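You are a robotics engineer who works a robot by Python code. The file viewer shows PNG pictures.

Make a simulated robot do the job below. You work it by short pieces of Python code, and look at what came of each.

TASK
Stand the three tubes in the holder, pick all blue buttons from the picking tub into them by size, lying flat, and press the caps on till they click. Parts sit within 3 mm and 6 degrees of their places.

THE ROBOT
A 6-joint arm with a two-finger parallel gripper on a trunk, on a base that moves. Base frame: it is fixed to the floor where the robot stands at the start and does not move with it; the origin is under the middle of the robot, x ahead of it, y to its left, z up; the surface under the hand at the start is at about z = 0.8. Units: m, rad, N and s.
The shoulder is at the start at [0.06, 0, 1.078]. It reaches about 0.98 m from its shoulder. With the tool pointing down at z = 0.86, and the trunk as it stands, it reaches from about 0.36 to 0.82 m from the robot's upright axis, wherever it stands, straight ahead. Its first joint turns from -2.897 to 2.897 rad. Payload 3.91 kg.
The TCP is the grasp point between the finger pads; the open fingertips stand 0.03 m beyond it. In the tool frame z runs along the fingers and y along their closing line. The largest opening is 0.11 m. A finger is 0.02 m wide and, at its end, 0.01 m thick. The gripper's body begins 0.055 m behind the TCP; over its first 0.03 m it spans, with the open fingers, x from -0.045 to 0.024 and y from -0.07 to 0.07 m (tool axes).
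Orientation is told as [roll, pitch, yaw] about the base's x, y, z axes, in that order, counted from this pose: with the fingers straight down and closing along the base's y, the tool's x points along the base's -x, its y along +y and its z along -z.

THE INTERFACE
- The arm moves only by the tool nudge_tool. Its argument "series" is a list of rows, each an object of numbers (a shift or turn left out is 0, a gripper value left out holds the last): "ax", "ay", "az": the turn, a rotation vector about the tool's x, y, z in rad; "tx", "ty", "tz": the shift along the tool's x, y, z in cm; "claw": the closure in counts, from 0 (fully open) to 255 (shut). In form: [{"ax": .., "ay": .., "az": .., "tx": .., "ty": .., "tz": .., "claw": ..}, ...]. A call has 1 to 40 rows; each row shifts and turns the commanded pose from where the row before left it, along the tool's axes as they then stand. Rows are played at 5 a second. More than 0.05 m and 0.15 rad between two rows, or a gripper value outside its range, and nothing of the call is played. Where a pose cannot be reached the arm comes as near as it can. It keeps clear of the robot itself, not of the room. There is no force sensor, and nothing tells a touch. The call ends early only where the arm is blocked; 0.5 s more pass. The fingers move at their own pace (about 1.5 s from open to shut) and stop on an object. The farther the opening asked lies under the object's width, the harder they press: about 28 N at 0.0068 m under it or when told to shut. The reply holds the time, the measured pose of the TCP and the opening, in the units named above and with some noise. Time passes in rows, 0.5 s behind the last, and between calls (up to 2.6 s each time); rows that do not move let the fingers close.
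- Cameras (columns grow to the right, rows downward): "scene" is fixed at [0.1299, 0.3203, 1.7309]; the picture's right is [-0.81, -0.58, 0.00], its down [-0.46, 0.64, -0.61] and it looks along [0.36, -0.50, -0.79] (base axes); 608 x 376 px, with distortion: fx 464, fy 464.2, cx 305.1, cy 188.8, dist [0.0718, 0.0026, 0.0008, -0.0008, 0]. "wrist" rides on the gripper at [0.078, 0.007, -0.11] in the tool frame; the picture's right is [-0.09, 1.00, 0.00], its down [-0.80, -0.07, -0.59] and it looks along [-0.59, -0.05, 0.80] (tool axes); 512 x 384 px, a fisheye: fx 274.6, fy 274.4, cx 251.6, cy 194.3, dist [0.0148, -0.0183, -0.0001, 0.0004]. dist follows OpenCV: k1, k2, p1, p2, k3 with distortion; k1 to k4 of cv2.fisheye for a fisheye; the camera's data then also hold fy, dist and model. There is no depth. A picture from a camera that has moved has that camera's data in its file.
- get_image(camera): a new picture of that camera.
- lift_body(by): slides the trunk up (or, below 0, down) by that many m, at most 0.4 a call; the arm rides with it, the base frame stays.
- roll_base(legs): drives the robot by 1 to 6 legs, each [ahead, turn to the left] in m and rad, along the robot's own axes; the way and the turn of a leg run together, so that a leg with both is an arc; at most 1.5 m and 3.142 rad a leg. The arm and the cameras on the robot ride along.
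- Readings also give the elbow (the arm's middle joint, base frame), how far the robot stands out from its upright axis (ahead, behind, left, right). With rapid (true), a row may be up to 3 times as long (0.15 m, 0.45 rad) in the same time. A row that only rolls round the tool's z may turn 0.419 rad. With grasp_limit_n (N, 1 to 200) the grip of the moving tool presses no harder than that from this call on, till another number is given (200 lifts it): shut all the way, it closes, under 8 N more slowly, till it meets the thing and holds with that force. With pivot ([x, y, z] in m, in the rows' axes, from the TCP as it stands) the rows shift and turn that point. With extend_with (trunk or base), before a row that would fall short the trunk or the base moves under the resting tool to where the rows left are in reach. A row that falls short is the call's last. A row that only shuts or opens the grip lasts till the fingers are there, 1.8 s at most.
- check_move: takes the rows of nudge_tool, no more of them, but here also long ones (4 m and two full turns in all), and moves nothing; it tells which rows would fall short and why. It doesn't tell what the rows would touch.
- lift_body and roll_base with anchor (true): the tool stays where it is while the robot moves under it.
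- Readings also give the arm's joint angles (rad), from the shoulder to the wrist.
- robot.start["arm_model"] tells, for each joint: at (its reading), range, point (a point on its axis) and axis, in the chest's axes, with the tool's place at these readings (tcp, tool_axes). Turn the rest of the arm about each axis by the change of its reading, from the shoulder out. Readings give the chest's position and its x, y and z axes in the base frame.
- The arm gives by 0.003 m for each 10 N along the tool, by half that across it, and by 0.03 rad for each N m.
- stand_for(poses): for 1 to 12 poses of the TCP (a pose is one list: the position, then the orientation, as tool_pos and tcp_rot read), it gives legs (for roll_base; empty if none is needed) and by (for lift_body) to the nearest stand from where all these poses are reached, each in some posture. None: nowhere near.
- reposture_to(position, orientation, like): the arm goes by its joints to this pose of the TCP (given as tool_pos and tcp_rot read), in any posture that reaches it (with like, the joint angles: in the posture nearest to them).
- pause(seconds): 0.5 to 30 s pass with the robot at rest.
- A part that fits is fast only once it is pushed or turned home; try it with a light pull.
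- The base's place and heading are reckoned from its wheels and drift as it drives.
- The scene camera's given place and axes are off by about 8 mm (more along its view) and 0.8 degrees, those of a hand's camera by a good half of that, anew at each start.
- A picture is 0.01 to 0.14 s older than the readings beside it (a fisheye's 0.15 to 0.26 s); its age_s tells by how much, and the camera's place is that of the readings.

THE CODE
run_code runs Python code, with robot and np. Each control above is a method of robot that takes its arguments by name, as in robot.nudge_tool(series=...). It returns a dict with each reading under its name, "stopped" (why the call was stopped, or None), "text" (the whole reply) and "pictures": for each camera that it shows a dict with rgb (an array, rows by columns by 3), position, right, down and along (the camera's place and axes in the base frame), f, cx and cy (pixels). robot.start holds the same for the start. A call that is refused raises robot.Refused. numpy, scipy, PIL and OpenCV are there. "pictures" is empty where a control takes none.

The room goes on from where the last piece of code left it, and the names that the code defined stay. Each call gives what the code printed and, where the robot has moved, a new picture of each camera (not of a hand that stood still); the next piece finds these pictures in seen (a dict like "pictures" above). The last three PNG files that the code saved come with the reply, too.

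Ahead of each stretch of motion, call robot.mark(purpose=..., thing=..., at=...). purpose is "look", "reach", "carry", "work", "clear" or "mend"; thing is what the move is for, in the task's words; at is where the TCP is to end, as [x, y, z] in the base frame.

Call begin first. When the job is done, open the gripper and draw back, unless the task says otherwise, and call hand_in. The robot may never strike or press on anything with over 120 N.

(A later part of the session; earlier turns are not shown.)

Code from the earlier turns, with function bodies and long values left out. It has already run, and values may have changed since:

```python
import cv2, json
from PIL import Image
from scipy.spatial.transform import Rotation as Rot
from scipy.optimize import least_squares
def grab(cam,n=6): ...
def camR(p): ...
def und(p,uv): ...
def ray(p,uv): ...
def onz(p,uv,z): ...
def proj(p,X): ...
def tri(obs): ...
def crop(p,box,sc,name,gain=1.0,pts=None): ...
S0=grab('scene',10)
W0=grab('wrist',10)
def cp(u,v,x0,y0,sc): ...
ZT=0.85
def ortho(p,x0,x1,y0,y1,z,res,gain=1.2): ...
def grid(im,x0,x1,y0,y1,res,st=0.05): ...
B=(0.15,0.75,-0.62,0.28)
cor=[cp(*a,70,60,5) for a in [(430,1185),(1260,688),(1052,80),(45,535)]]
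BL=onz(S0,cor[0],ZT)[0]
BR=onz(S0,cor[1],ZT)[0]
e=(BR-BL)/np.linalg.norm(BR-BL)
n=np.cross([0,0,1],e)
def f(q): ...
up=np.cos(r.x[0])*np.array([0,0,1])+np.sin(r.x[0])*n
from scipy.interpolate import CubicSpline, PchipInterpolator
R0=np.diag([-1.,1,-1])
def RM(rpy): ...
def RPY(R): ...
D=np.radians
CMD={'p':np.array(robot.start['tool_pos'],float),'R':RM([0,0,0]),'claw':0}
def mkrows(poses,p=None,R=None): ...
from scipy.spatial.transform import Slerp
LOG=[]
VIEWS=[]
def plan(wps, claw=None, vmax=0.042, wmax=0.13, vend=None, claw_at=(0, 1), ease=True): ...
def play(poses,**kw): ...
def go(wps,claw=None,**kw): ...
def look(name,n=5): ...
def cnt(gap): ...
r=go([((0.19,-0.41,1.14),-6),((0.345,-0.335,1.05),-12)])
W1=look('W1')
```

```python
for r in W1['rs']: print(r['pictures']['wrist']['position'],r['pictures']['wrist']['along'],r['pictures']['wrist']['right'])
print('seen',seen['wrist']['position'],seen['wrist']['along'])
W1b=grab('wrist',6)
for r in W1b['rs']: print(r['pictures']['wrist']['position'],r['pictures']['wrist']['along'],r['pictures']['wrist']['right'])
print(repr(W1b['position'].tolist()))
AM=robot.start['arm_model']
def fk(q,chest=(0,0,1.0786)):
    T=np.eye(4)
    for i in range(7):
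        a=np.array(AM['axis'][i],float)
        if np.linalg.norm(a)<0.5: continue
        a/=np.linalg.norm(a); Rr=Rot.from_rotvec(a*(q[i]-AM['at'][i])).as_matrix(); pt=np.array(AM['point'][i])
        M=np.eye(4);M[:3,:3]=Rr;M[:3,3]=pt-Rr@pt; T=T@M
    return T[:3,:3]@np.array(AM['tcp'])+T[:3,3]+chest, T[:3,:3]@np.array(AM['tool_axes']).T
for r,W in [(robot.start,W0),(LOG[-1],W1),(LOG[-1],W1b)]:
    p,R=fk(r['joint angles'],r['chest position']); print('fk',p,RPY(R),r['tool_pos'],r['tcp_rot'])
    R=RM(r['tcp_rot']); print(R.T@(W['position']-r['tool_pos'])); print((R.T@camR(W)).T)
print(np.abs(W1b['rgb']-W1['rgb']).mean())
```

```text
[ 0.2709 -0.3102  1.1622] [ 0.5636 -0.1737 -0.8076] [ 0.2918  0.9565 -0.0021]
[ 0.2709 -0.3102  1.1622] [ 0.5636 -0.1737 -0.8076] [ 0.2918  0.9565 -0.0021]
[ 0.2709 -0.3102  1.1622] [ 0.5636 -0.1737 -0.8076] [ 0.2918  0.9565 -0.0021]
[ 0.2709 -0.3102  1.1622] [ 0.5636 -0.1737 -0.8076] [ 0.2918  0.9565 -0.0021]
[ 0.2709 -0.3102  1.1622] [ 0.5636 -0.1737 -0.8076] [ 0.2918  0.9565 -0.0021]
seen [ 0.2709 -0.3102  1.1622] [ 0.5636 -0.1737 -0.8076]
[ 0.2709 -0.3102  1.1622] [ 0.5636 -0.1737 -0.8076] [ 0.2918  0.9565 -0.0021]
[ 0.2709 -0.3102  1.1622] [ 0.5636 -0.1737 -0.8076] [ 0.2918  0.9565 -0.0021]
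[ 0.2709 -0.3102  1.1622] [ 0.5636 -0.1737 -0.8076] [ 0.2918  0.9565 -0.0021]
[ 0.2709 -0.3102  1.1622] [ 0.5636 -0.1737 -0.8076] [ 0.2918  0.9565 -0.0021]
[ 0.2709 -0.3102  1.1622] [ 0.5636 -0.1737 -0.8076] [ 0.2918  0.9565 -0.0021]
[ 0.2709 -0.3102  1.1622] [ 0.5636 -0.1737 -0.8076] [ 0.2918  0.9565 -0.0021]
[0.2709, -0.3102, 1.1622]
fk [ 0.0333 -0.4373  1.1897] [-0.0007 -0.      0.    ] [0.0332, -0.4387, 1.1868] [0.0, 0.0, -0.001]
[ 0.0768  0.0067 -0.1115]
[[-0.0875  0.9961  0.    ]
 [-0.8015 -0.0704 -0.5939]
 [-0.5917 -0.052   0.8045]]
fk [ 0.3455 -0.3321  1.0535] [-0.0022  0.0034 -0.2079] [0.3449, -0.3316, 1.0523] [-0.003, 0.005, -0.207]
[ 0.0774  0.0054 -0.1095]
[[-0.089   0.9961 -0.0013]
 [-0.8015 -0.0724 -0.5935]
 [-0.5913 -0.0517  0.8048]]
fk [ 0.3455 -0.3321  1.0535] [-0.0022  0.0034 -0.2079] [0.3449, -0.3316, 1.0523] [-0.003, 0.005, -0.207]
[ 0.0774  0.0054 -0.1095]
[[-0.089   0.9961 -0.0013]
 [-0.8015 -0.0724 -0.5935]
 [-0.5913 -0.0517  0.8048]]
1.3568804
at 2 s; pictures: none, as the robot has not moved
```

```python
from scipy import ndimage as ndi
B=(0.24,0.62,-0.54,-0.10)
oa=ortho(W1,*B,0.858,0.0004); Image.fromarray(grid(oa,*B,0.0004)).save('a.png')
# button list from scene ortho picture (col,row), colour, size class
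BL_=[('L1',902,622,'b',2),('L2',992,676,'b',2),('L3',1095,664,'b',2),('L4',1064,733,'b',2),('L5',1036,318,'b',2),
('M1',913,694,'b',1),('M2',917,539,'b',1),('M3',1206,559,'b',1),('M4',1103,353,'b',1),('M5',1174,360,'b',1),
('S1',912,470,'b',0),('S2',1107,517,'b',0),('S3',1259,486,'b',0),('S4',1149,773,'b',0),('S5',960,331,'b',0),
('gL',971,485,'g',2),('gM',990,422,'g',1),('gS',1201,470,'g',0),('yL',1080,573,'y',2),('yM',1098,452,'y',1),('yS',1031,609,'y',0),
('pL',1182,646,'p',2),('pM',1148,421,'p',1),('pS',977,569,'p',0),('nL',1025,533,'n',2),('nM',1063,403,'n',1),('nS',1150,479,'n',0),
('cL',1036,466,'c',2),('cM',1166,709,'c',1),('cS',1270,405,'c',0)]
RAD=[0.0098,0.0123,0.015]
BT={n:dict(X=np.array([0.75-r*0.0006,0.28-c*0.0006,0.862]),col=col,sz=sz) for n,c,r,col,sz in BL_}
def samp(p,X):
    sh=X.shape[:-1]; uv=proj(p,X.reshape(-1,3)).astype(np.float32)
    return cv2.remap(np.asarray(p['rgb'],np.float32),uv[:,0].reshape(sh),uv[:,1].reshape(sh),cv2.INTER_CUBIC),uv.reshape(sh+(2,))
def feat(im,col):
    r,g,b=im[...,0],im[...,1],im[...,2]
    return {'b':b-r,'g':g-r,'y':r-b,'p':r-g,'n':-(r+g+b)/3,'c':g-b,'w':(r+g+b)/3,'r':r}[col]
def fitbtn(p,X,rad,col,it=3,win=0.005,ret=False,mask=None):
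    X=np.array(X,float); th=np.linspace(0,2*np.pi,72,endpoint=False); U=np.c_[np.cos(th),np.sin(th),0*th]
    for k in range(it):
        w=win if k==0 else min(win,0.004)
        rs=np.linspace(rad-w,rad+w,41)
        im,uv=samp(p,X+U[:,None,:]*rs[None,:,None]); F=feat(im,col)
        G=-ndi.gaussian_filter1d(F,2.0,axis=1,order=1,mode='nearest')
        j=np.clip(G.argmax(1),1,39); ii=np.arange(72)
        a,b,c=G[ii,j-1],G[ii,j],G[ii,j+1]; dj=np.clip((a-c)/(2*(a-2*b+c)-1e-9),-1,1)
        re=rs[0]+(j+dj)*(rs[1]-rs[0]); ok=(b>0.45*np.percentile(b,75))&(j>1)&(j<39)
        if mask is not None: ok&=mask(uv[ii,j],th)
        if ok.sum()<12: return None
        v=X[:2]-p['position'][:2]; ph=np.arctan2(v[1],v[0])
        A=np.c_[np.ones(72),U[:,0],U[:,1],np.abs(np.cos(th-ph))]
        res=least_squares(lambda q:np.r_[(A[ok]@q-re[ok])*1000,q[3]*100],[rad,0,0,0],loss='soft_l1',f_scale=0.15,x_scale=1e-3)
        q=res.x; X[:2]+=q[1:3]; rad=q[0]+0.5*q[3]
    return dict(X=X,r=q[0],e=q[3],uv=proj(p,X)[0],n=int((np.abs(res.fun[:-1])<0.4).sum()),rms=float(np.median(np.abs(res.fun))))
OBS={}
for n,b in BT.items():
    a=fitbtn(S0,b['X'],RAD[b['sz']],b['col']); c=fitbtn(W1,b['X'],RAD[b['sz']],b['col'],win=0.008,it=4)
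    if a and c:
        X,e=tri([(S0,a['uv']),(W1,c['uv'])])
        print(n,a['X'],'%.1f %d'%(a['r']*2e3,a['n']),c['X'],'%.1f %.1f %d'%(c['r']*2e3,c['e']*2e3,c['n']),X,e)
```

```text
L1 [ 0.3764 -0.2612  0.862 ] 27.6 32 [ 0.3846 -0.2545  0.862 ] 27.9 0.3 59 [ 0.3774 -0.2561  0.8714] [array([-1.1, -1.1]), array([-0.5, -3.1])]
L2 [ 0.3445 -0.3154  0.862 ] 27.6 36 [ 0.3523 -0.3077  0.862 ] 27.9 0.2 63 [ 0.3453 -0.3076  0.8737] [array([-1.3, -1. ]), array([-0.8, -3.3])]
L3 [ 0.3517 -0.3772  0.862 ] 27.2 27 [ 0.3592 -0.3684  0.862 ] 27.8 0.8 66 [ 0.3509 -0.3647  0.8788] [array([-1.1, -0.9]), array([-0.7, -2.9])]
L4 [ 0.3105 -0.3586  0.862 ] 27.9 31 [ 0.3182 -0.3496  0.862 ] 28.0 0.3 66 [ 0.3119 -0.348   0.8758] [array([-1.6, -0.9]), array([-1.5, -3.6])]
L5 [ 0.559  -0.3418  0.862 ] 28.1 31 [ 0.5627 -0.336   0.862 ] 28.8 -6.3 23 [ 0.5548 -0.3353  0.8704] [array([0. , 0.1]), array([-0. ,  0.1])]
M1 [ 0.3336 -0.2677  0.862 ] 22.8 38 [ 0.3421 -0.2601  0.862 ] 23.0 -0.3 52 [ 0.3356 -0.2619  0.8716] [array([-1.5, -1.1]), array([-1. , -3.7])]
M2 [ 0.427  -0.2703  0.862 ] 21.1 40 [ 0.4346 -0.2645  0.862 ] 23.6 0.1 47 [ 0.4266 -0.2655  0.8711] [array([-0.7, -1. ]), array([-0.1, -2.2])]
M3 [ 0.4152 -0.4433  0.862 ] 22.5 34 [ 0.4209 -0.435   0.862 ] 22.8 1.1 49 [ 0.4094 -0.4258  0.8829] [array([-0.2, -0.4]), array([ 0. , -0.9])]
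M4 [ 0.5385 -0.3817  0.862 ] 20.8 32 [ 0.5436 -0.3761  0.862 ] 21.3 3.3 38 [ 0.5339 -0.3736  0.8724] [array([-0. , -0.1]), array([ 0.1, -0.2])]
M5 [ 0.5341 -0.4248  0.862 ] 23.3 24 [ 0.5385 -0.4179  0.862 ] 22.9 1.1 46 [ 0.528  -0.4138  0.8743] [array([0. , 0.2]), array([-0.1,  0.3])]
S1 [ 0.4679 -0.2681  0.862 ] 16.8 31 [ 0.4754 -0.2622  0.862 ] 17.8 0.7 45 [ 0.4666 -0.2633  0.8713] [array([-0.5, -0.8]), array([ 0.1, -1.7])]
S2 [ 0.4392 -0.3836  0.862 ] 15.1 24 [ 0.4461 -0.3773  0.862 ] 18.3 0.0 51 [ 0.4359 -0.3734  0.8762] [array([-0.3, -0.6]), array([ 0.1, -1.4])]
S3 [ 0.4585 -0.4757  0.862 ] 15.5 36 [ 0.4632 -0.4668  0.862 ] 18.0 0.3 41 [ 0.4504 -0.4564  0.8826] [array([0. , 0.1]), array([-0.1,  0.3])]
S4 [ 0.2863 -0.4099  0.862 ] 16.7 37 [ 0.2817 -0.4092  0.862 ] 25.4 3.4 15 [ 0.2836 -0.4074  0.8659] [array([0.9, 0.2]), array([1.2, 1.5])]
S5 [ 0.5499 -0.2976  0.862 ] 12.4 38 [ 0.5568 -0.2918  0.862 ] 17.2 1.0 37 [ 0.5465 -0.292   0.8713] [array([-0.1, -0.5]), array([ 0.2, -0.8])]
gL [ 0.4597 -0.3035  0.862 ] 26.7 32 [ 0.4666 -0.2968  0.862 ] 27.1 1.0 49 [ 0.4573 -0.2968  0.8731] [array([-0.4, -0.7]), array([ 0.1, -1.5])]
gM [ 0.4977 -0.3146  0.862 ] 20.9 24 [ 0.5035 -0.3091  0.862 ] 22.4 1.2 42 [ 0.4949 -0.3087  0.8714] [array([-0.2, -0.5]), array([ 0.1, -0.9])]
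gS [ 0.4673 -0.44    0.862 ] 15.2 36 [ 0.4733 -0.4331  0.862 ] 17.3 1.1 45 [ 0.4613 -0.4259  0.8789] [array([-0.1, -0.2]), array([ 0.1, -0.4])]
yL [ 0.4066 -0.3686  0.862 ] 26.7 29 [ 0.4131 -0.3602  0.862 ] 27.2 1.7 50 [ 0.4034 -0.3569  0.8781] [array([-0.5, -0.7]), array([-0.1, -1.6])]
yM [ 0.4788 -0.3795  0.862 ] 22.9 29 [ 0.4844 -0.3724  0.862 ] 22.6 1.2 45 [ 0.4741 -0.3693  0.8755] [array([-0.1, -0.3]), array([ 0.1, -0.5])]
yS [ 0.3848 -0.3391  0.862 ] 19.1 27 [ 0.3921 -0.332   0.862 ] 18.0 0.9 58 [ 0.3839 -0.3305  0.8748] [array([-0.8, -0.9]), array([-0.3, -2.5])]
pL [ 0.3617 -0.4291  0.862 ] 28.8 28 [ 0.3687 -0.4201  0.862 ] 27.8 1.3 50 [ 0.3588 -0.4115  0.8837] [array([-0.8, -0.8]), array([-0.5, -2.4])]
pM [ 0.4973 -0.4093  0.862 ] 22.8 35 [ 0.5025 -0.4023  0.862 ] 23.5 0.4 34 [ 0.4917 -0.3979  0.8758] [array([-0. , -0.1]), array([ 0. , -0.1])]
pS [ 0.4083 -0.3064  0.862 ] 16.7 32 [ 0.4158 -0.3     0.862 ] 18.8 0.1 56 [ 0.4075 -0.2999  0.873 ] [array([-0.7, -0.9]), array([-0.1, -2.3])]
nL [ 0.4303 -0.3346  0.862 ] 28.3 40 [ 0.4374 -0.3285  0.862 ] 28.4 1.1 63 [ 0.4285 -0.3272  0.8737] [array([-0.5, -0.8]), array([ 0. , -1.8])]
nM [ 0.5075 -0.3581  0.862 ] 23.8 56 [ 0.5131 -0.3527  0.862 ] 22.5 2.6 54 [ 0.5038 -0.3508  0.8723] [array([-0.1, -0.3]), array([ 0.1, -0.6])]
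nS [ 0.4629 -0.4103  0.862 ] 19.3 51 [ 0.4687 -0.4035  0.862 ] 18.3 0.9 59 [ 0.458  -0.3984  0.8769] [array([-0.1, -0.3]), array([ 0.1, -0.6])]
cL [ 0.4704 -0.3425  0.862 ] 27.1 36 [ 0.4773 -0.3355  0.862 ] 28.9 -0.4 45 [ 0.4668 -0.3339  0.8748] [array([-0.3, -0.6]), array([ 0.1, -1.1])]
cM [ 0.3251 -0.4199  0.862 ] 22.6 29 [ 0.3326 -0.41    0.862 ] 23.3 0.5 54 [ 0.3246 -0.4032  0.8822] [array([-1.4, -0.9]), array([-1.3, -3.3])]
cS [ 0.5073 -0.4817  0.862 ] 15.7 38 [ 0.5117 -0.4745  0.862 ] 16.5 3.9 39 [ 0.5    -0.4667  0.8775] [array([0. , 0.3]), array([-0.2,  0.4])]
at 2 s; pictures: a.png
```

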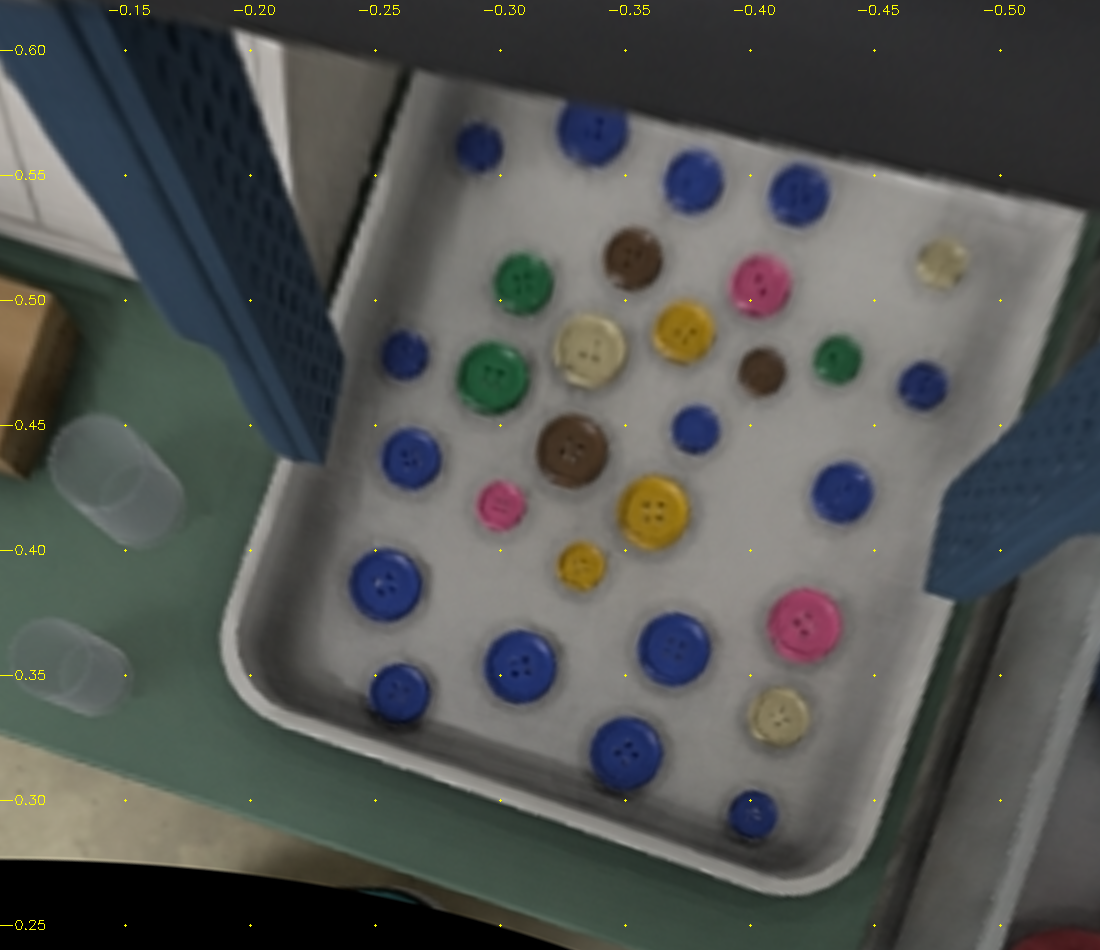

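```python
r=go([((0.39,-0.24,1.02),-16),((0.408,-0.162,0.975),-18)],claw=cnt(0.062))
W2=look('W2'); S2=grab('scene',6)
print({k:W2[k] for k in ['position','right','down','along','age_s']})
crop(W2,(0,0,512,260),3,'a.png',1.2)
crop(S2,(230,30,480,290),4,'b.png',1.3)
```

```text
t=4.3 n=6 pos [ 0.4097 -0.1613  0.9756] err mm [1.7 0.7 0.6] rot [-0.002, -0.006, -0.314] gap 0.0618 chest z 1.0786  
{'position': array([ 0.3369, -0.1306,  1.0863]), 'right': array([ 0.3887,  0.9213, -0.0006]), 'down': array([ 0.7384, -0.3112,  0.5984]), 'along': array([ 0.5511, -0.2329, -0.8013]), 'age_s': 0.206}
at 4 s; pictures: scene, wrist, a.png, b.png
```

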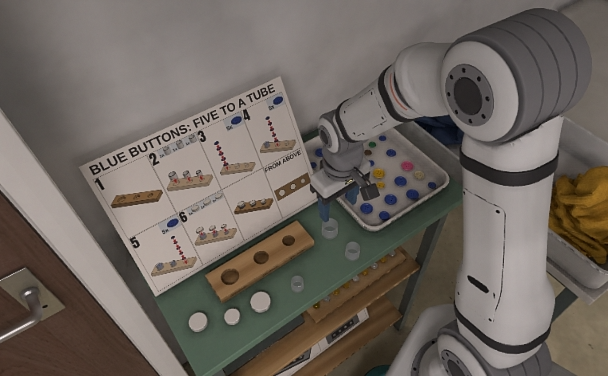

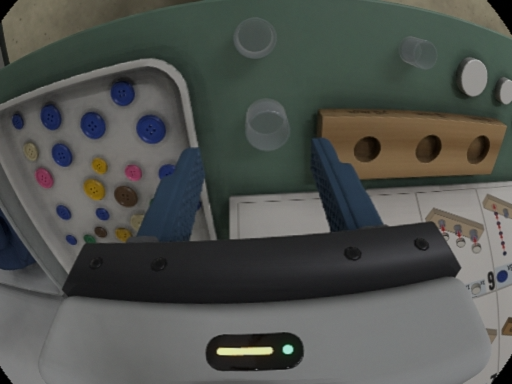

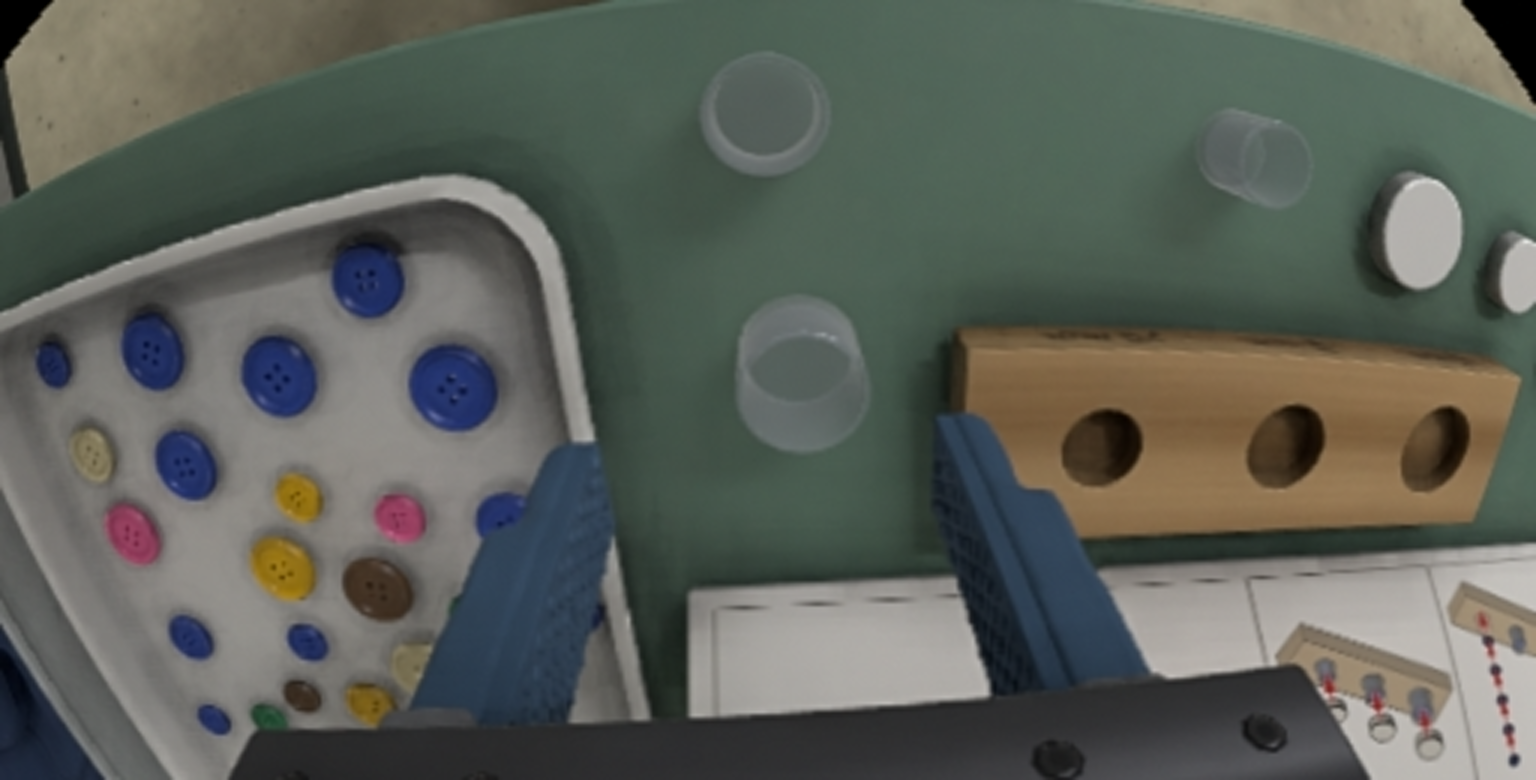

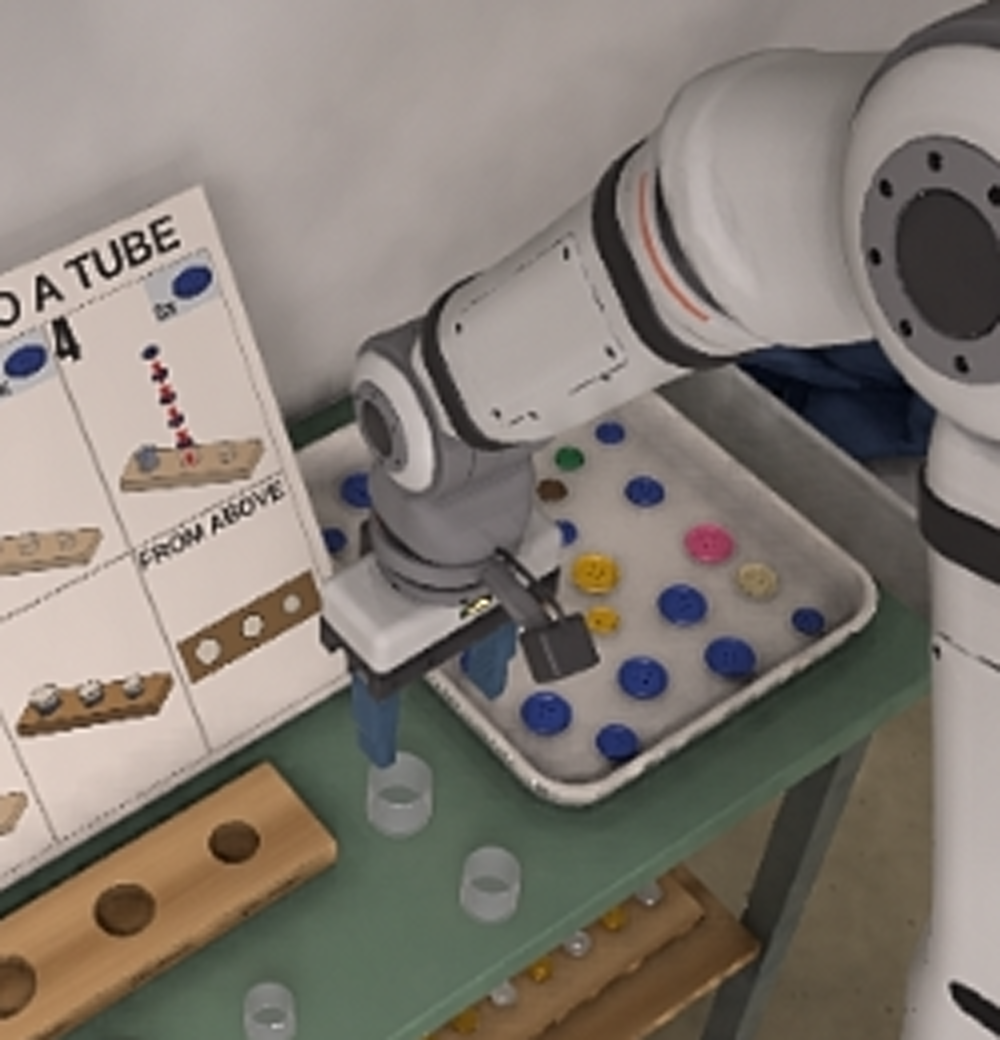

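```python
def feat(im,col):
    r,g,b=im[...,0],im[...,1],im[...,2]; Y=0.299*r+0.587*g+0.114*b
    return {'b':-Y+0.3*(b-r),'g':-Y+0.3*(g-r),'y':r-b,'p':r-g,'n':-Y,'c':g-b,'w':Y,'k':-Y,'r':r}[col]
RAD=[0.009,0.0115,0.014]
vis={'S0':[n for n in BT if n not in('S5','S1','M1')],
     'W1':[n for n in BT if n not in('L5',)],
     'W2':['S4','L4','L2','M1','L1','cM','L3','pL','yS','pS','yL','nL','M3','S2','S3','nS'],
     'W0':['cM','pL','L3','L2','L1','yS','S4']}
CAM={'S0':S0,'W0':W0,'W1':W1,'W2':W2}
OBS=[]
for v,ns in vis.items():
    for n in ns:
        b=BT[n]; X=b['X']+({'S0':0,'W0':np.array([0.003,0.001,0])}.get(v,np.array([0.007,0.007,0])))
        a=fitbtn(CAM[v],X,RAD[b['sz']],b['col'],win=0.006,it=4)
        if a and abs(a['r']-RAD[b['sz']])<0.0015: OBS.append((v,n,a['uv'])); 
        else: print('bad',v,n,a and a['r'])
        if a and v in('W2','W0'): print(v,n,a['X'],'%.1f %.1f %d'%(a['r']*2e3,a['e']*2e3,a['n']))
def adj(p,d):
    q=dict(p); Rc=camR(p); q['position']=np.array(p['position'])+Rc@d[:3]; Rn=Rc@Rot.from_rotvec(d[3:6]).as_matrix()
    q['right'],q['down'],q['along']=Rn.T; return q
def BA(OBS,sp=0.0005,sr=0.001,verbose=True):
    names=sorted({o[1] for o in OBS}); views=sorted({o[0] for o in OBS if o[0][0]!='S'})
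    x0=np.r_[np.zeros(12),0.862,np.concatenate([BT[n]['X'][:2] for n in names]),np.zeros(6*len(views))]
    idx={v:[i for i,o in enumerate(OBS) if o[0]==v] for v in CAM}
    UV=np.array([o[2] for o in OBS]); ni=np.array([names.index(o[1]) for o in OBS])
    def cams(x):
        c={'S0':adj(S0,x[6:12])}
        for i,v in enumerate(views): c[v]=adj(adj(CAM[v],x[:6]),x[13+2*len(names)+6*i:][:6])
        return c
    def f(x):
        X=np.c_[x[13:13+2*len(names)].reshape(-1,2),np.full(len(names),x[12])]; c=cams(x); out=np.zeros((len(OBS),2))
        for v in c:
            if idx[v]: out[idx[v]]=proj(c[v],X[ni[idx[v]]])-UV[idx[v]]
        pv=x[13+2*len(names):].reshape(-1,6)/np.array([sp]*3+[sr]*3)
        return np.r_[out.ravel()/0.2,x[:3]/0.003,x[3:6]/0.005,x[6:9]/0.007,x[9:12]/0.009,pv.ravel()]
    r=least_squares(f,x0,x_scale=1e-3,loss='soft_l1',f_scale=2.0)
    x=r.x; C=np.linalg.inv(r.jac.T@r.jac); sd=np.sqrt(np.diag(C))
    e=r.fun[:2*len(OBS)].reshape(-1,2)*0.2
    if verbose:
        print('hand',x[:6]*1e3,'sd',sd[:6]*1e3);print('scene',x[6:12]*1e3);print('z',x[12],sd[12])
        for i,v in enumerate(views): print(v,'rms',e[idx[v]].std(0),x[13+2*len(names)+6*i:][:6]*1e3)
        print('S0',e[idx['S0']].std(0))
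    return x,cams(x),{n:np.r_[x[13+2*i:15+2*i],x[12]] for i,n in enumerate(names)},e
x,CC,XB,e=BA(OBS)
for o,ee in zip(OBS,e):
    if np.abs(ee).max()>0.5: print(o[:2],ee)
crop(W2,(160,120,240,250),8,'a.png',2.0);crop(W2,(290,120,390,250),8,'b.png',2.0)
```

```text
W2 S4 [ 0.2966 -0.3963  0.862 ] 18.9 2.0 42
W2 L4 [ 0.3204 -0.3471  0.862 ] 28.5 1.6 58
W2 L2 [ 0.3545 -0.3054  0.862 ] 28.5 1.5 72
W2 M1 [ 0.3441 -0.2578  0.862 ] 23.5 1.0 49
W2 L1 [ 0.3866 -0.2522  0.862 ] 28.6 1.1 71
W2 cM [ 0.3346 -0.4073  0.862 ] 22.7 2.7 43
W2 L3 [ 0.3615 -0.3657  0.862 ] 28.4 2.0 66
W2 pL [ 0.3713 -0.4173  0.862 ] 27.7 3.1 45
W2 yS [ 0.3944 -0.3288  0.862 ] 17.7 2.0 46
W2 pS [ 0.4181 -0.2971  0.862 ] 18.2 1.5 59
W2 yL [ 0.4154 -0.3575  0.862 ] 27.3 2.4 51
W2 nL [ 0.4397 -0.3251  0.862 ] 28.2 2.1 62
W2 M3 [ 0.4233 -0.4309  0.862 ] 23.1 3.2 54
W2 S2 [ 0.4482 -0.3731  0.862 ] 18.1 2.4 63
W2 S3 [ 0.4656 -0.4619  0.862 ] 17.7 4.0 57
W2 nS [ 0.471  -0.3989  0.862 ] 17.6 3.4 56
W0 cM [ 0.3266 -0.4147  0.862 ] 23.0 0.6 32
W0 pL [ 0.3631 -0.4245  0.862 ] 27.5 1.8 21
W0 L3 [ 0.3527 -0.3735  0.862 ] 26.9 3.3 36
W0 L2 [ 0.346  -0.3122  0.862 ] 27.6 1.5 41
W0 L1 [ 0.3774 -0.2592  0.862 ] 28.0 1.9 34
W0 yS [ 0.3858 -0.3362  0.862 ] 16.9 0.4 30
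W0 S4 [ 0.2876 -0.4044  0.862 ] 17.6 1.0 48
hand [-2.547   0.9145  0.763  -7.7377  1.485  -1.6221] sd [2.824  2.7554 2.7062 1.9316 1.7301 2.3396]
scene [-4.5793  1.2267 -2.033   4.0806 -7.7677 10.8231]
z 0.8577904277916933 0.0030622726651987555
W0 rms [0.1182 0.1163] [ 0.2399  0.0468  0.0527 -0.0336  0.4165  0.3505]
W1 rms [0.1052 0.045 ] [-0.3951  0.4721 -0.12   -0.529  -0.1334 -0.6193]
W2 rms [0.1507 0.0724] [ 0.0691 -0.5023  0.088   0.3038 -0.2171  0.183 ]
S0 [0.0857 0.1137]
at 4 s; pictures: a.png, b.png
```

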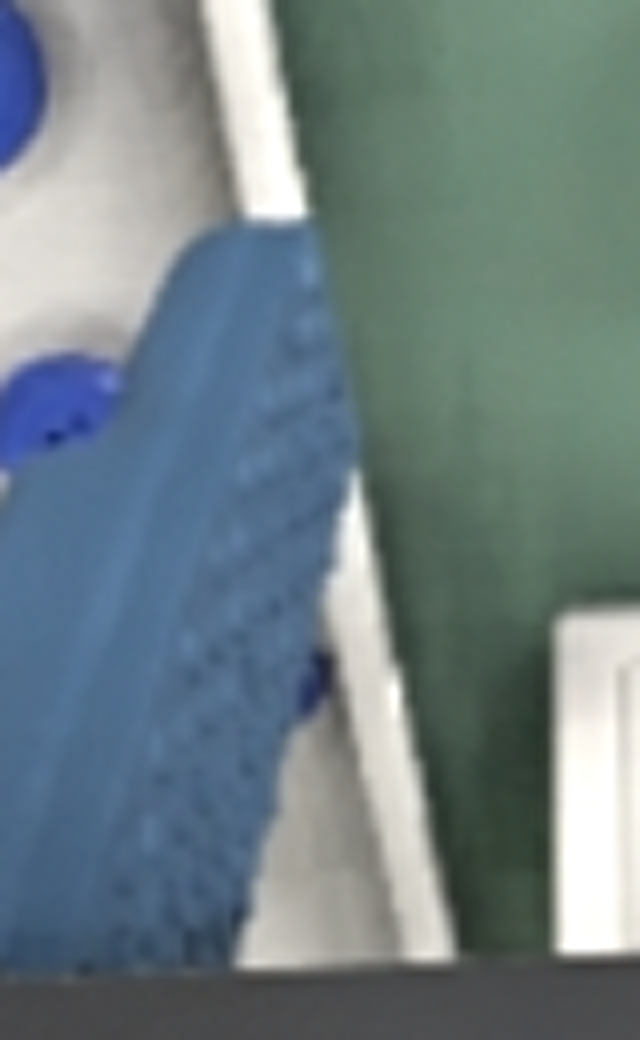

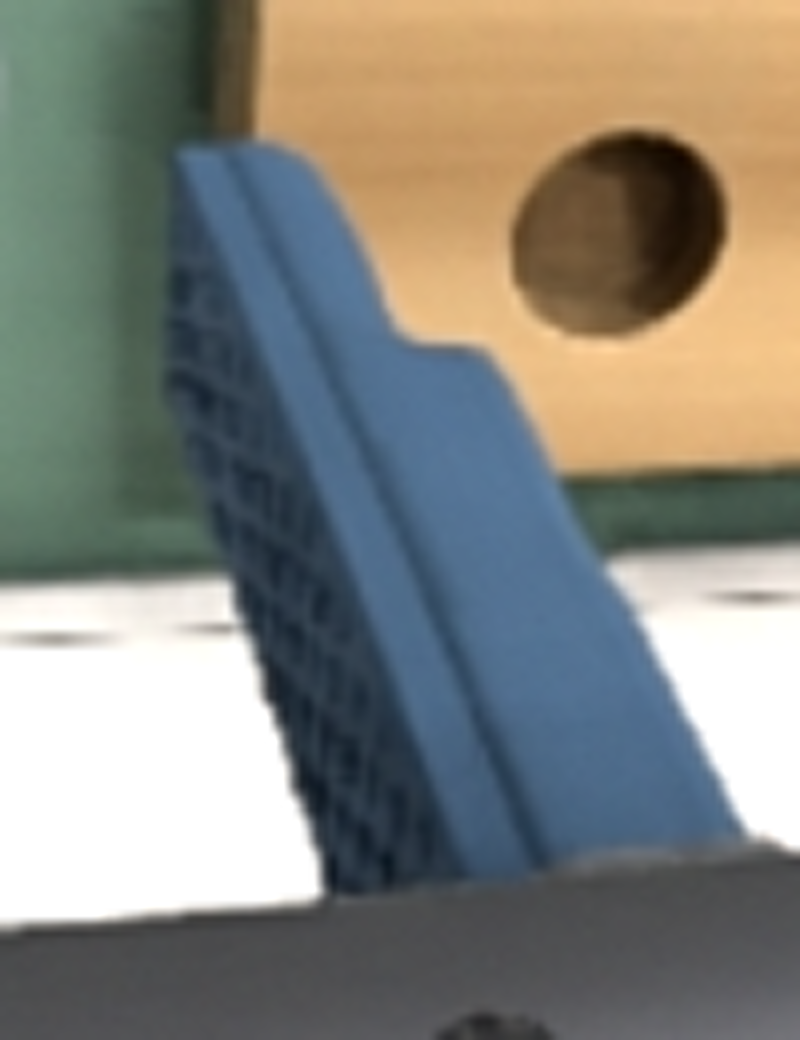

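```python
# nominal hand-eye from readings
def tcp_of(p):
    Rt=camR(p)@XR.T; return np.array(p['position'])-Rt@XT,Rt
Rs=[RM(r['tcp_rot']).T@camR(W) for r,W in [(robot.start,W0),(LOG[0],W1),(LOG[1],W2)]]
XR=Rot.from_matrix(np.array(Rs)).mean().as_matrix(); print(XR.T)
print([RM(r['tcp_rot']).T@(W['position']-r['tool_pos']) for r,W in [(robot.start,W0),(LOG[0],W1),(LOG[1],W2)]])
XT=np.array([0.078,0.007,-0.11])
for W in (W0,W1,W2):
    p,R=tcp_of(W); print(p,RPY(R),(p-W['cmd_p'])*1e3)
def toolcam(p,d):
    q=dict(p); q['position']=XT.copy(); q['right'],q['down'],q['along']=XR.T; return adj(q,d)
def fingerpts(g,w=0.01,zt=0.03):
    P=[]
    for s in(-1,1):
        for t in np.linspace(-w,w,8): P.append([t,s*g/2,zt])
        for z in np.linspace(-0.02,zt,14): P+= [[-w,s*g/2,z],[w,s*g/2,z]]
        for t in np.linspace(0,0.01,5): P.append([w,s*(g/2+t),zt])
    return np.array(P)
crop(W2,(160,120,360,220),7,'a.png',1.8,pts=proj(toolcam(W2,x[:6]),fingerpts(0.0618)))
crop(W1,(130,135,190,215),10,'b.png',1.8,pts=proj(toolcam(W1,x[:6]),fingerpts(0.11)))
crop(W1,(330,120,390,200),10,'c.png',1.8,pts=proj(toolcam(W1,x[:6]),fingerpts(0.11)))
```

```text
[[-0.0872  0.9962 -0.0008]
 [-0.8016 -0.0706 -0.5936]
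 [-0.5914 -0.0512  0.8048]]
[array([ 0.0768,  0.0067, -0.1115]), array([ 0.0774,  0.0054, -0.1095]), array([ 0.0781,  0.0065, -0.1112])]
[ 0.0344 -0.4391  1.1883] [-0.0008 -0.0003 -0.0013] [ 1.2273 -0.3928  1.5338]
[ 0.3452 -0.3334  1.0518] [-0.0024  0.005  -0.2088] [0.1603 1.6389 1.8253]
[ 0.4095 -0.1616  0.9768] [-0.0018 -0.0057 -0.3119] [1.5263 0.4296 1.7557]
at 4 s; pictures: a.png, b.png, c.png
```

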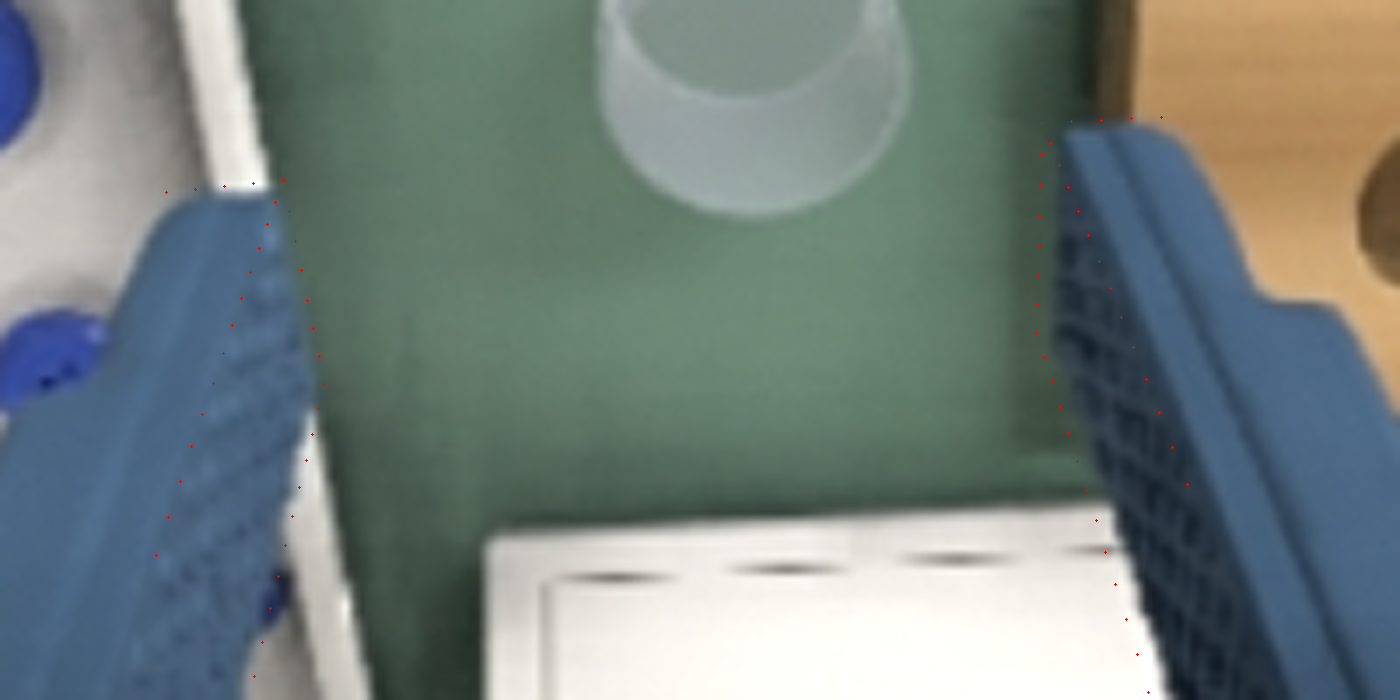

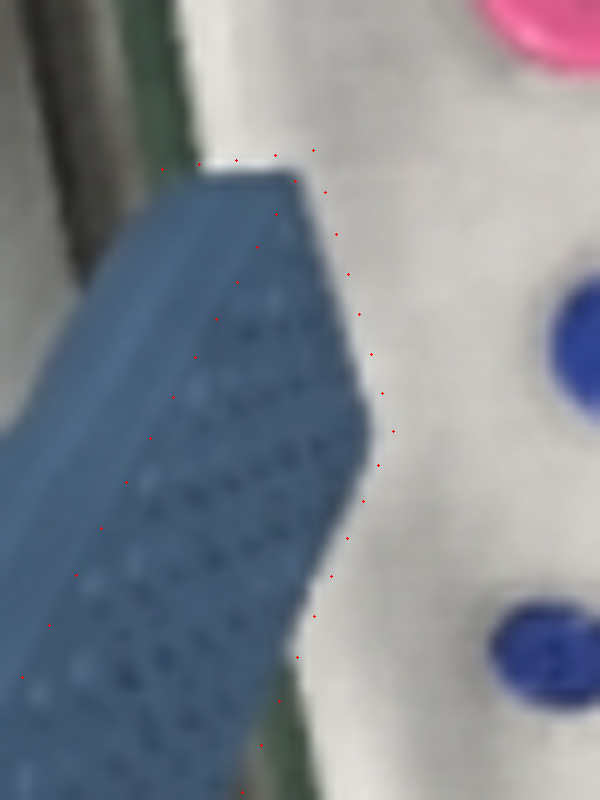

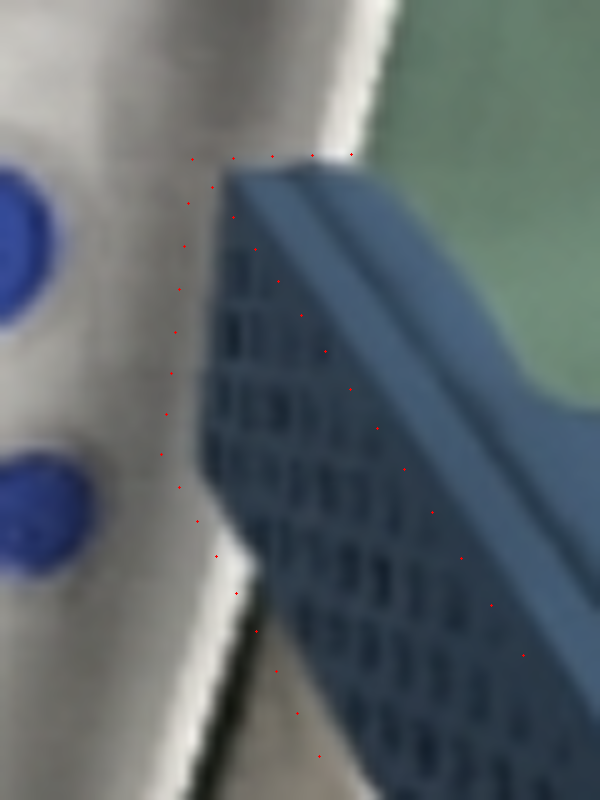

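```python
def edgepts(p,A,Bv,n=8,w=5,fn=None):
    # subpixel edge points across the segment A-Bv (pixels)
    A=np.array(A);Bv=np.array(Bv);t=(Bv-A)/np.linalg.norm(Bv-A);nr=np.array([-t[1],t[0]])
    ss=np.linspace(-w,w,8*w+1);out=[]
    for u in np.linspace(0,1,n):
        pts=(A+(Bv-A)*u+ss[:,None]*nr).astype(np.float32)
        im=cv2.remap(np.asarray(p['rgb'],np.float32),pts[None,:,0],pts[None,:,1],cv2.INTER_CUBIC)[0]
        F=feat(im,'w') if fn is None else fn(im)
        G=np.abs(ndi.gaussian_filter1d(F,1.5,order=1,mode='nearest'));j=int(np.clip(G.argmax(),1,len(ss)-2))
        a,b,c=G[j-1:j+2];dj=np.clip((a-c)/(2*(a-2*b+c)-1e-9),-1,1)
        out.append((A+(Bv-A)*u+(ss[j]+dj*0.25)*nr,b))
    return out
d0=x[:6].copy(); d0[2]+=0.0042; d0[1]-=0.0012; d0[0]-=0.0004
FO=[]
def segs(g,w,s,zt=0.03):
    return {'bot':([0.7*w,s*g/2,zt],[-0.7*w,s*g/2,zt]),'far':([-w,s*g/2,zt-0.003],[-w,s*g/2,zt-0.02]),'near':([w,s*(g/2+0.0012),zt],[w,s*(g/2+0.004),zt])}
for W,g,use in [(W0,0.11,[(1,'bot'),(1,'far'),(1,'near')]),(W1,0.11,[(s,k) for s in(-1,1) for k in('bot','far','near')]),(W2,0.0618,[(-1,'far'),(-1,'near'),(1,'bot'),(1,'far'),(1,'near'),(-1,'bot')])]:
    tc=toolcam(W,d0)
    for s,k in use:
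        a,b=proj(tc,segs(g,0.01,s)[k])
        for uv,st in edgepts(W,a,b,n=4 if k=='near' else 8,w=3):
            if st>2.0: FO.append((g,s,k,uv))
def fres(d,w,dg):
    tc=toolcam(W0,d);out=[]
    for g,s,k,uv in FO:
        P=np.array(segs(g+dg,w,s)[k])-tc['position'];nr=np.cross(P[0],P[1]);nr/=np.linalg.norm(nr)
        out.append(nr@ray(tc,uv)[0]*274.6)
    return np.array(out)
r=least_squares(lambda q:np.r_[fres(np.r_[q[:3],x[3:6]],q[3],q[4])/0.2,q[4]/0.001],[*d0[:3],0.01,0],x_scale=1e-3,loss='soft_l1');print(r.x*1e3,len(FO))
for key in sorted({o[:3] for o in FO}): print(key,np.round([e for o,e in zip(FO,r.fun*0.2) if o[:3]==key],2))
r2=least_squares(lambda q:np.r_[fres(q[:6],q[6],q[7])/0.2,q[7]/0.001,(q[3:6]-x[3:6])/0.01],[*d0,0.01,0],x_scale=1e-3,loss='soft_l1');print(r2.x*1e3)
```

```text
[-3.0146  0.0051  3.9092  9.6666  0.8129] 79
(0.0618, -1, 'far') [-0.59 -1.26  0.71 -3.12 -0.24  0.2   0.25 -0.61]
(0.0618, -1, 'near') [0.08 0.06 0.15 0.4 ]
(0.0618, 1, 'bot') [-0.12]
(0.0618, 1, 'far') [-0.5  -0.01 -0.3 ]
(0.0618, 1, 'near') [-0.04  0.04  0.19]
(0.11, -1, 'bot') [ 0.34  0.16  0.06 -0.09 -0.18  0.21  0.1  -0.  ]
(0.11, -1, 'far') [-0.04 -0.11 -0.06  0.29  0.18  0.16  0.06 -0.27]
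(0.11, -1, 'near') [-0.34 -0.25 -0.08  0.12]
(0.11, 1, 'bot') [ 0.11  0.36 -0.03  0.35 -0.03 -0.2   0.42  0.    0.19  0.32 -0.05  0.36 -0.14 -0.25 -0.05 -0.09]
(0.11, 1, 'far') [-0.04  0.04  0.15 -0.21 -0.12 -0.05  0.05 -0.14 -0.08 -0.02  0.01 -0.44  1.69  3.37  2.84 -0.08]
(0.11, 1, 'near') [ 0.14  0.24 -2.94 -2.89  0.09  0.09  0.06 -0.11]
[-3.6927  0.4278  4.1331 -4.743   5.4303 -1.0032  9.6728  0.6951]
at 4 s; pictures: none, as the robot has not moved
```

```python
FO=[o for o,e in zip(FO,r.fun*0.2) if abs(e)<0.55]
def BA(OBS,sp=0.0004,sr=0.0007,verbose=True):
    names=sorted({o[1] for o in OBS}); views=sorted({o[0] for o in OBS if o[0][0]!='S'}); N=len(names)
    x0=np.r_[HX,SX,0.858,0.0097,0.0005,np.concatenate([BT[n]['X'][:2] for n in names]),np.zeros(6*len(views))]
    idx={v:[i for i,o in enumerate(OBS) if o[0]==v] for v in CAM}
    UV=np.array([o[2] for o in OBS]); ni=np.array([names.index(o[1]) for o in OBS])
    FU=und(W0,[o[3] for o in FO]); FU/=np.linalg.norm(FU,axis=1)[:,None]
    def fr(d,w,dg):
        tc=toolcam(W0,d); P=np.array([segs(g+dg,w,s)[k] for g,s,k,uv in FO])-tc['position']
        nr=np.cross(P[:,0],P[:,1]); nr/=np.linalg.norm(nr,axis=1)[:,None]
        return (nr*(FU@camR(tc).T)).sum(1)*274.6
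    def cams(x):
        c={'S0':adj(S0,x[6:12])}
        for i,v in enumerate(views): c[v]=adj(adj(CAM[v],x[:6]),x[15+2*N+6*i:][:6])
        return c
    def f(x):
        X=np.c_[x[15:15+2*N].reshape(-1,2),np.full(N,x[12])]; c=cams(x); out=np.zeros((len(OBS),2))
        for v in c:
            if idx[v]: out[idx[v]]=proj(c[v],X[ni[idx[v]]])-UV[idx[v]]
        pv=x[15+2*N:].reshape(-1,6)/np.array([sp]*3+[sr]*3)
        return np.r_[out.ravel()/0.2,x[:3]/0.004,x[3:6]/0.006,x[6:9]/0.007,x[9:12]/0.009,pv.ravel(),fr(x[:6],x[13],x[14])/0.4,x[14]/0.001]
    r=least_squares(f,x0,x_scale=1e-3,loss='soft_l1',f_scale=2.0)
    x=r.x; C=np.linalg.inv(r.jac.T@r.jac); sd=np.sqrt(np.diag(C))
    e=r.fun[:2*len(OBS)].reshape(-1,2)*0.2
    if verbose:
        print('hand',x[:6]*1e3,'sd',sd[:6]*1e3);print('scene',x[6:12]*1e3);print('z',x[12],sd[12],'w,dg',x[13:15]*1e3)
        for i,v in enumerate(views): print(v,'rms',e[idx[v]].std(0),x[15+2*N+6*i:][:6]*1e3)
        print('S0',e[idx['S0']].std(0))
    return x,cams(x),{n:np.r_[x[15+2*i:17+2*i],x[12]] for i,n in enumerate(names)},e
HX=np.r_[r.x[:3],x[3:6]];SX=x[6:12].copy()
x,CC,XB,e=BA(OBS);HX=x[:6].copy();SX=x[6:12].copy()
for n in XB: BT[n]['X']=XB[n]
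print({n:np.round(XB[n][:2],4).tolist() for n in XB if BT[n]['col']=='b'})
def con(p,box,sc,name,pts=None,lo=2,hi=99.5):
    x0,y0,x1,y1=box; a=p['rgb'][y0:y1,x0:x1]; l,h=np.percentile(a,[lo,hi])
    crop((p['rgb']-l)/(h-l)*255,box,sc,name,pts=pts)
con(W2,(225,10,305,160),9,'a.png');con(W2,(310,25,512,190),7,'b.png');con(W1,(380,35,512,175),9,'c.png')
```

```text
hand [-3.0964  0.0354  3.5335 -8.0204  1.9675 -1.2982] sd [0.2252 0.2548 0.6107 1.598  1.2976 0.8435]
scene [-4.6152  1.4014  1.0017  3.5699 -7.9289 11.1914]
z 0.8552688329445642 0.0008427363163311588 w,dg [9.6378 1.0679]
W0 rms [0.128  0.1182] [ 0.1827 -0.0014  0.0542  0.0485  0.233   0.1588]
W1 rms [0.1062 0.0468] [-0.3515  0.4668 -0.0625 -0.4343 -0.1246 -0.4139]
W2 rms [0.1536 0.0714] [ 0.0986 -0.4388  0.0112  0.2516 -0.1591  0.1768]
S0 [0.0853 0.1135]
{'L1': [0.3901, -0.2584], 'L2': [0.3574, -0.3125], 'L3': [0.3647, -0.3742], 'L4': [0.3228, -0.355], 'L5': [0.5744, -0.3415], 'M1': [0.3466, -0.2642], 'M2': [0.4411, -0.2685], 'M3': [0.428, -0.4417], 'M4': [0.5536, -0.3819], 'M5': [0.5484, -0.4243], 'S1': [0.4826, -0.2657], 'S2': [0.4533, -0.3825], 'S3': [0.4715, -0.4741], 'S4': [0.2984, -0.4057], 'S5': [0.5672, -0.2954]}
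at 4 s; pictures: a.png, b.png, c.png
```

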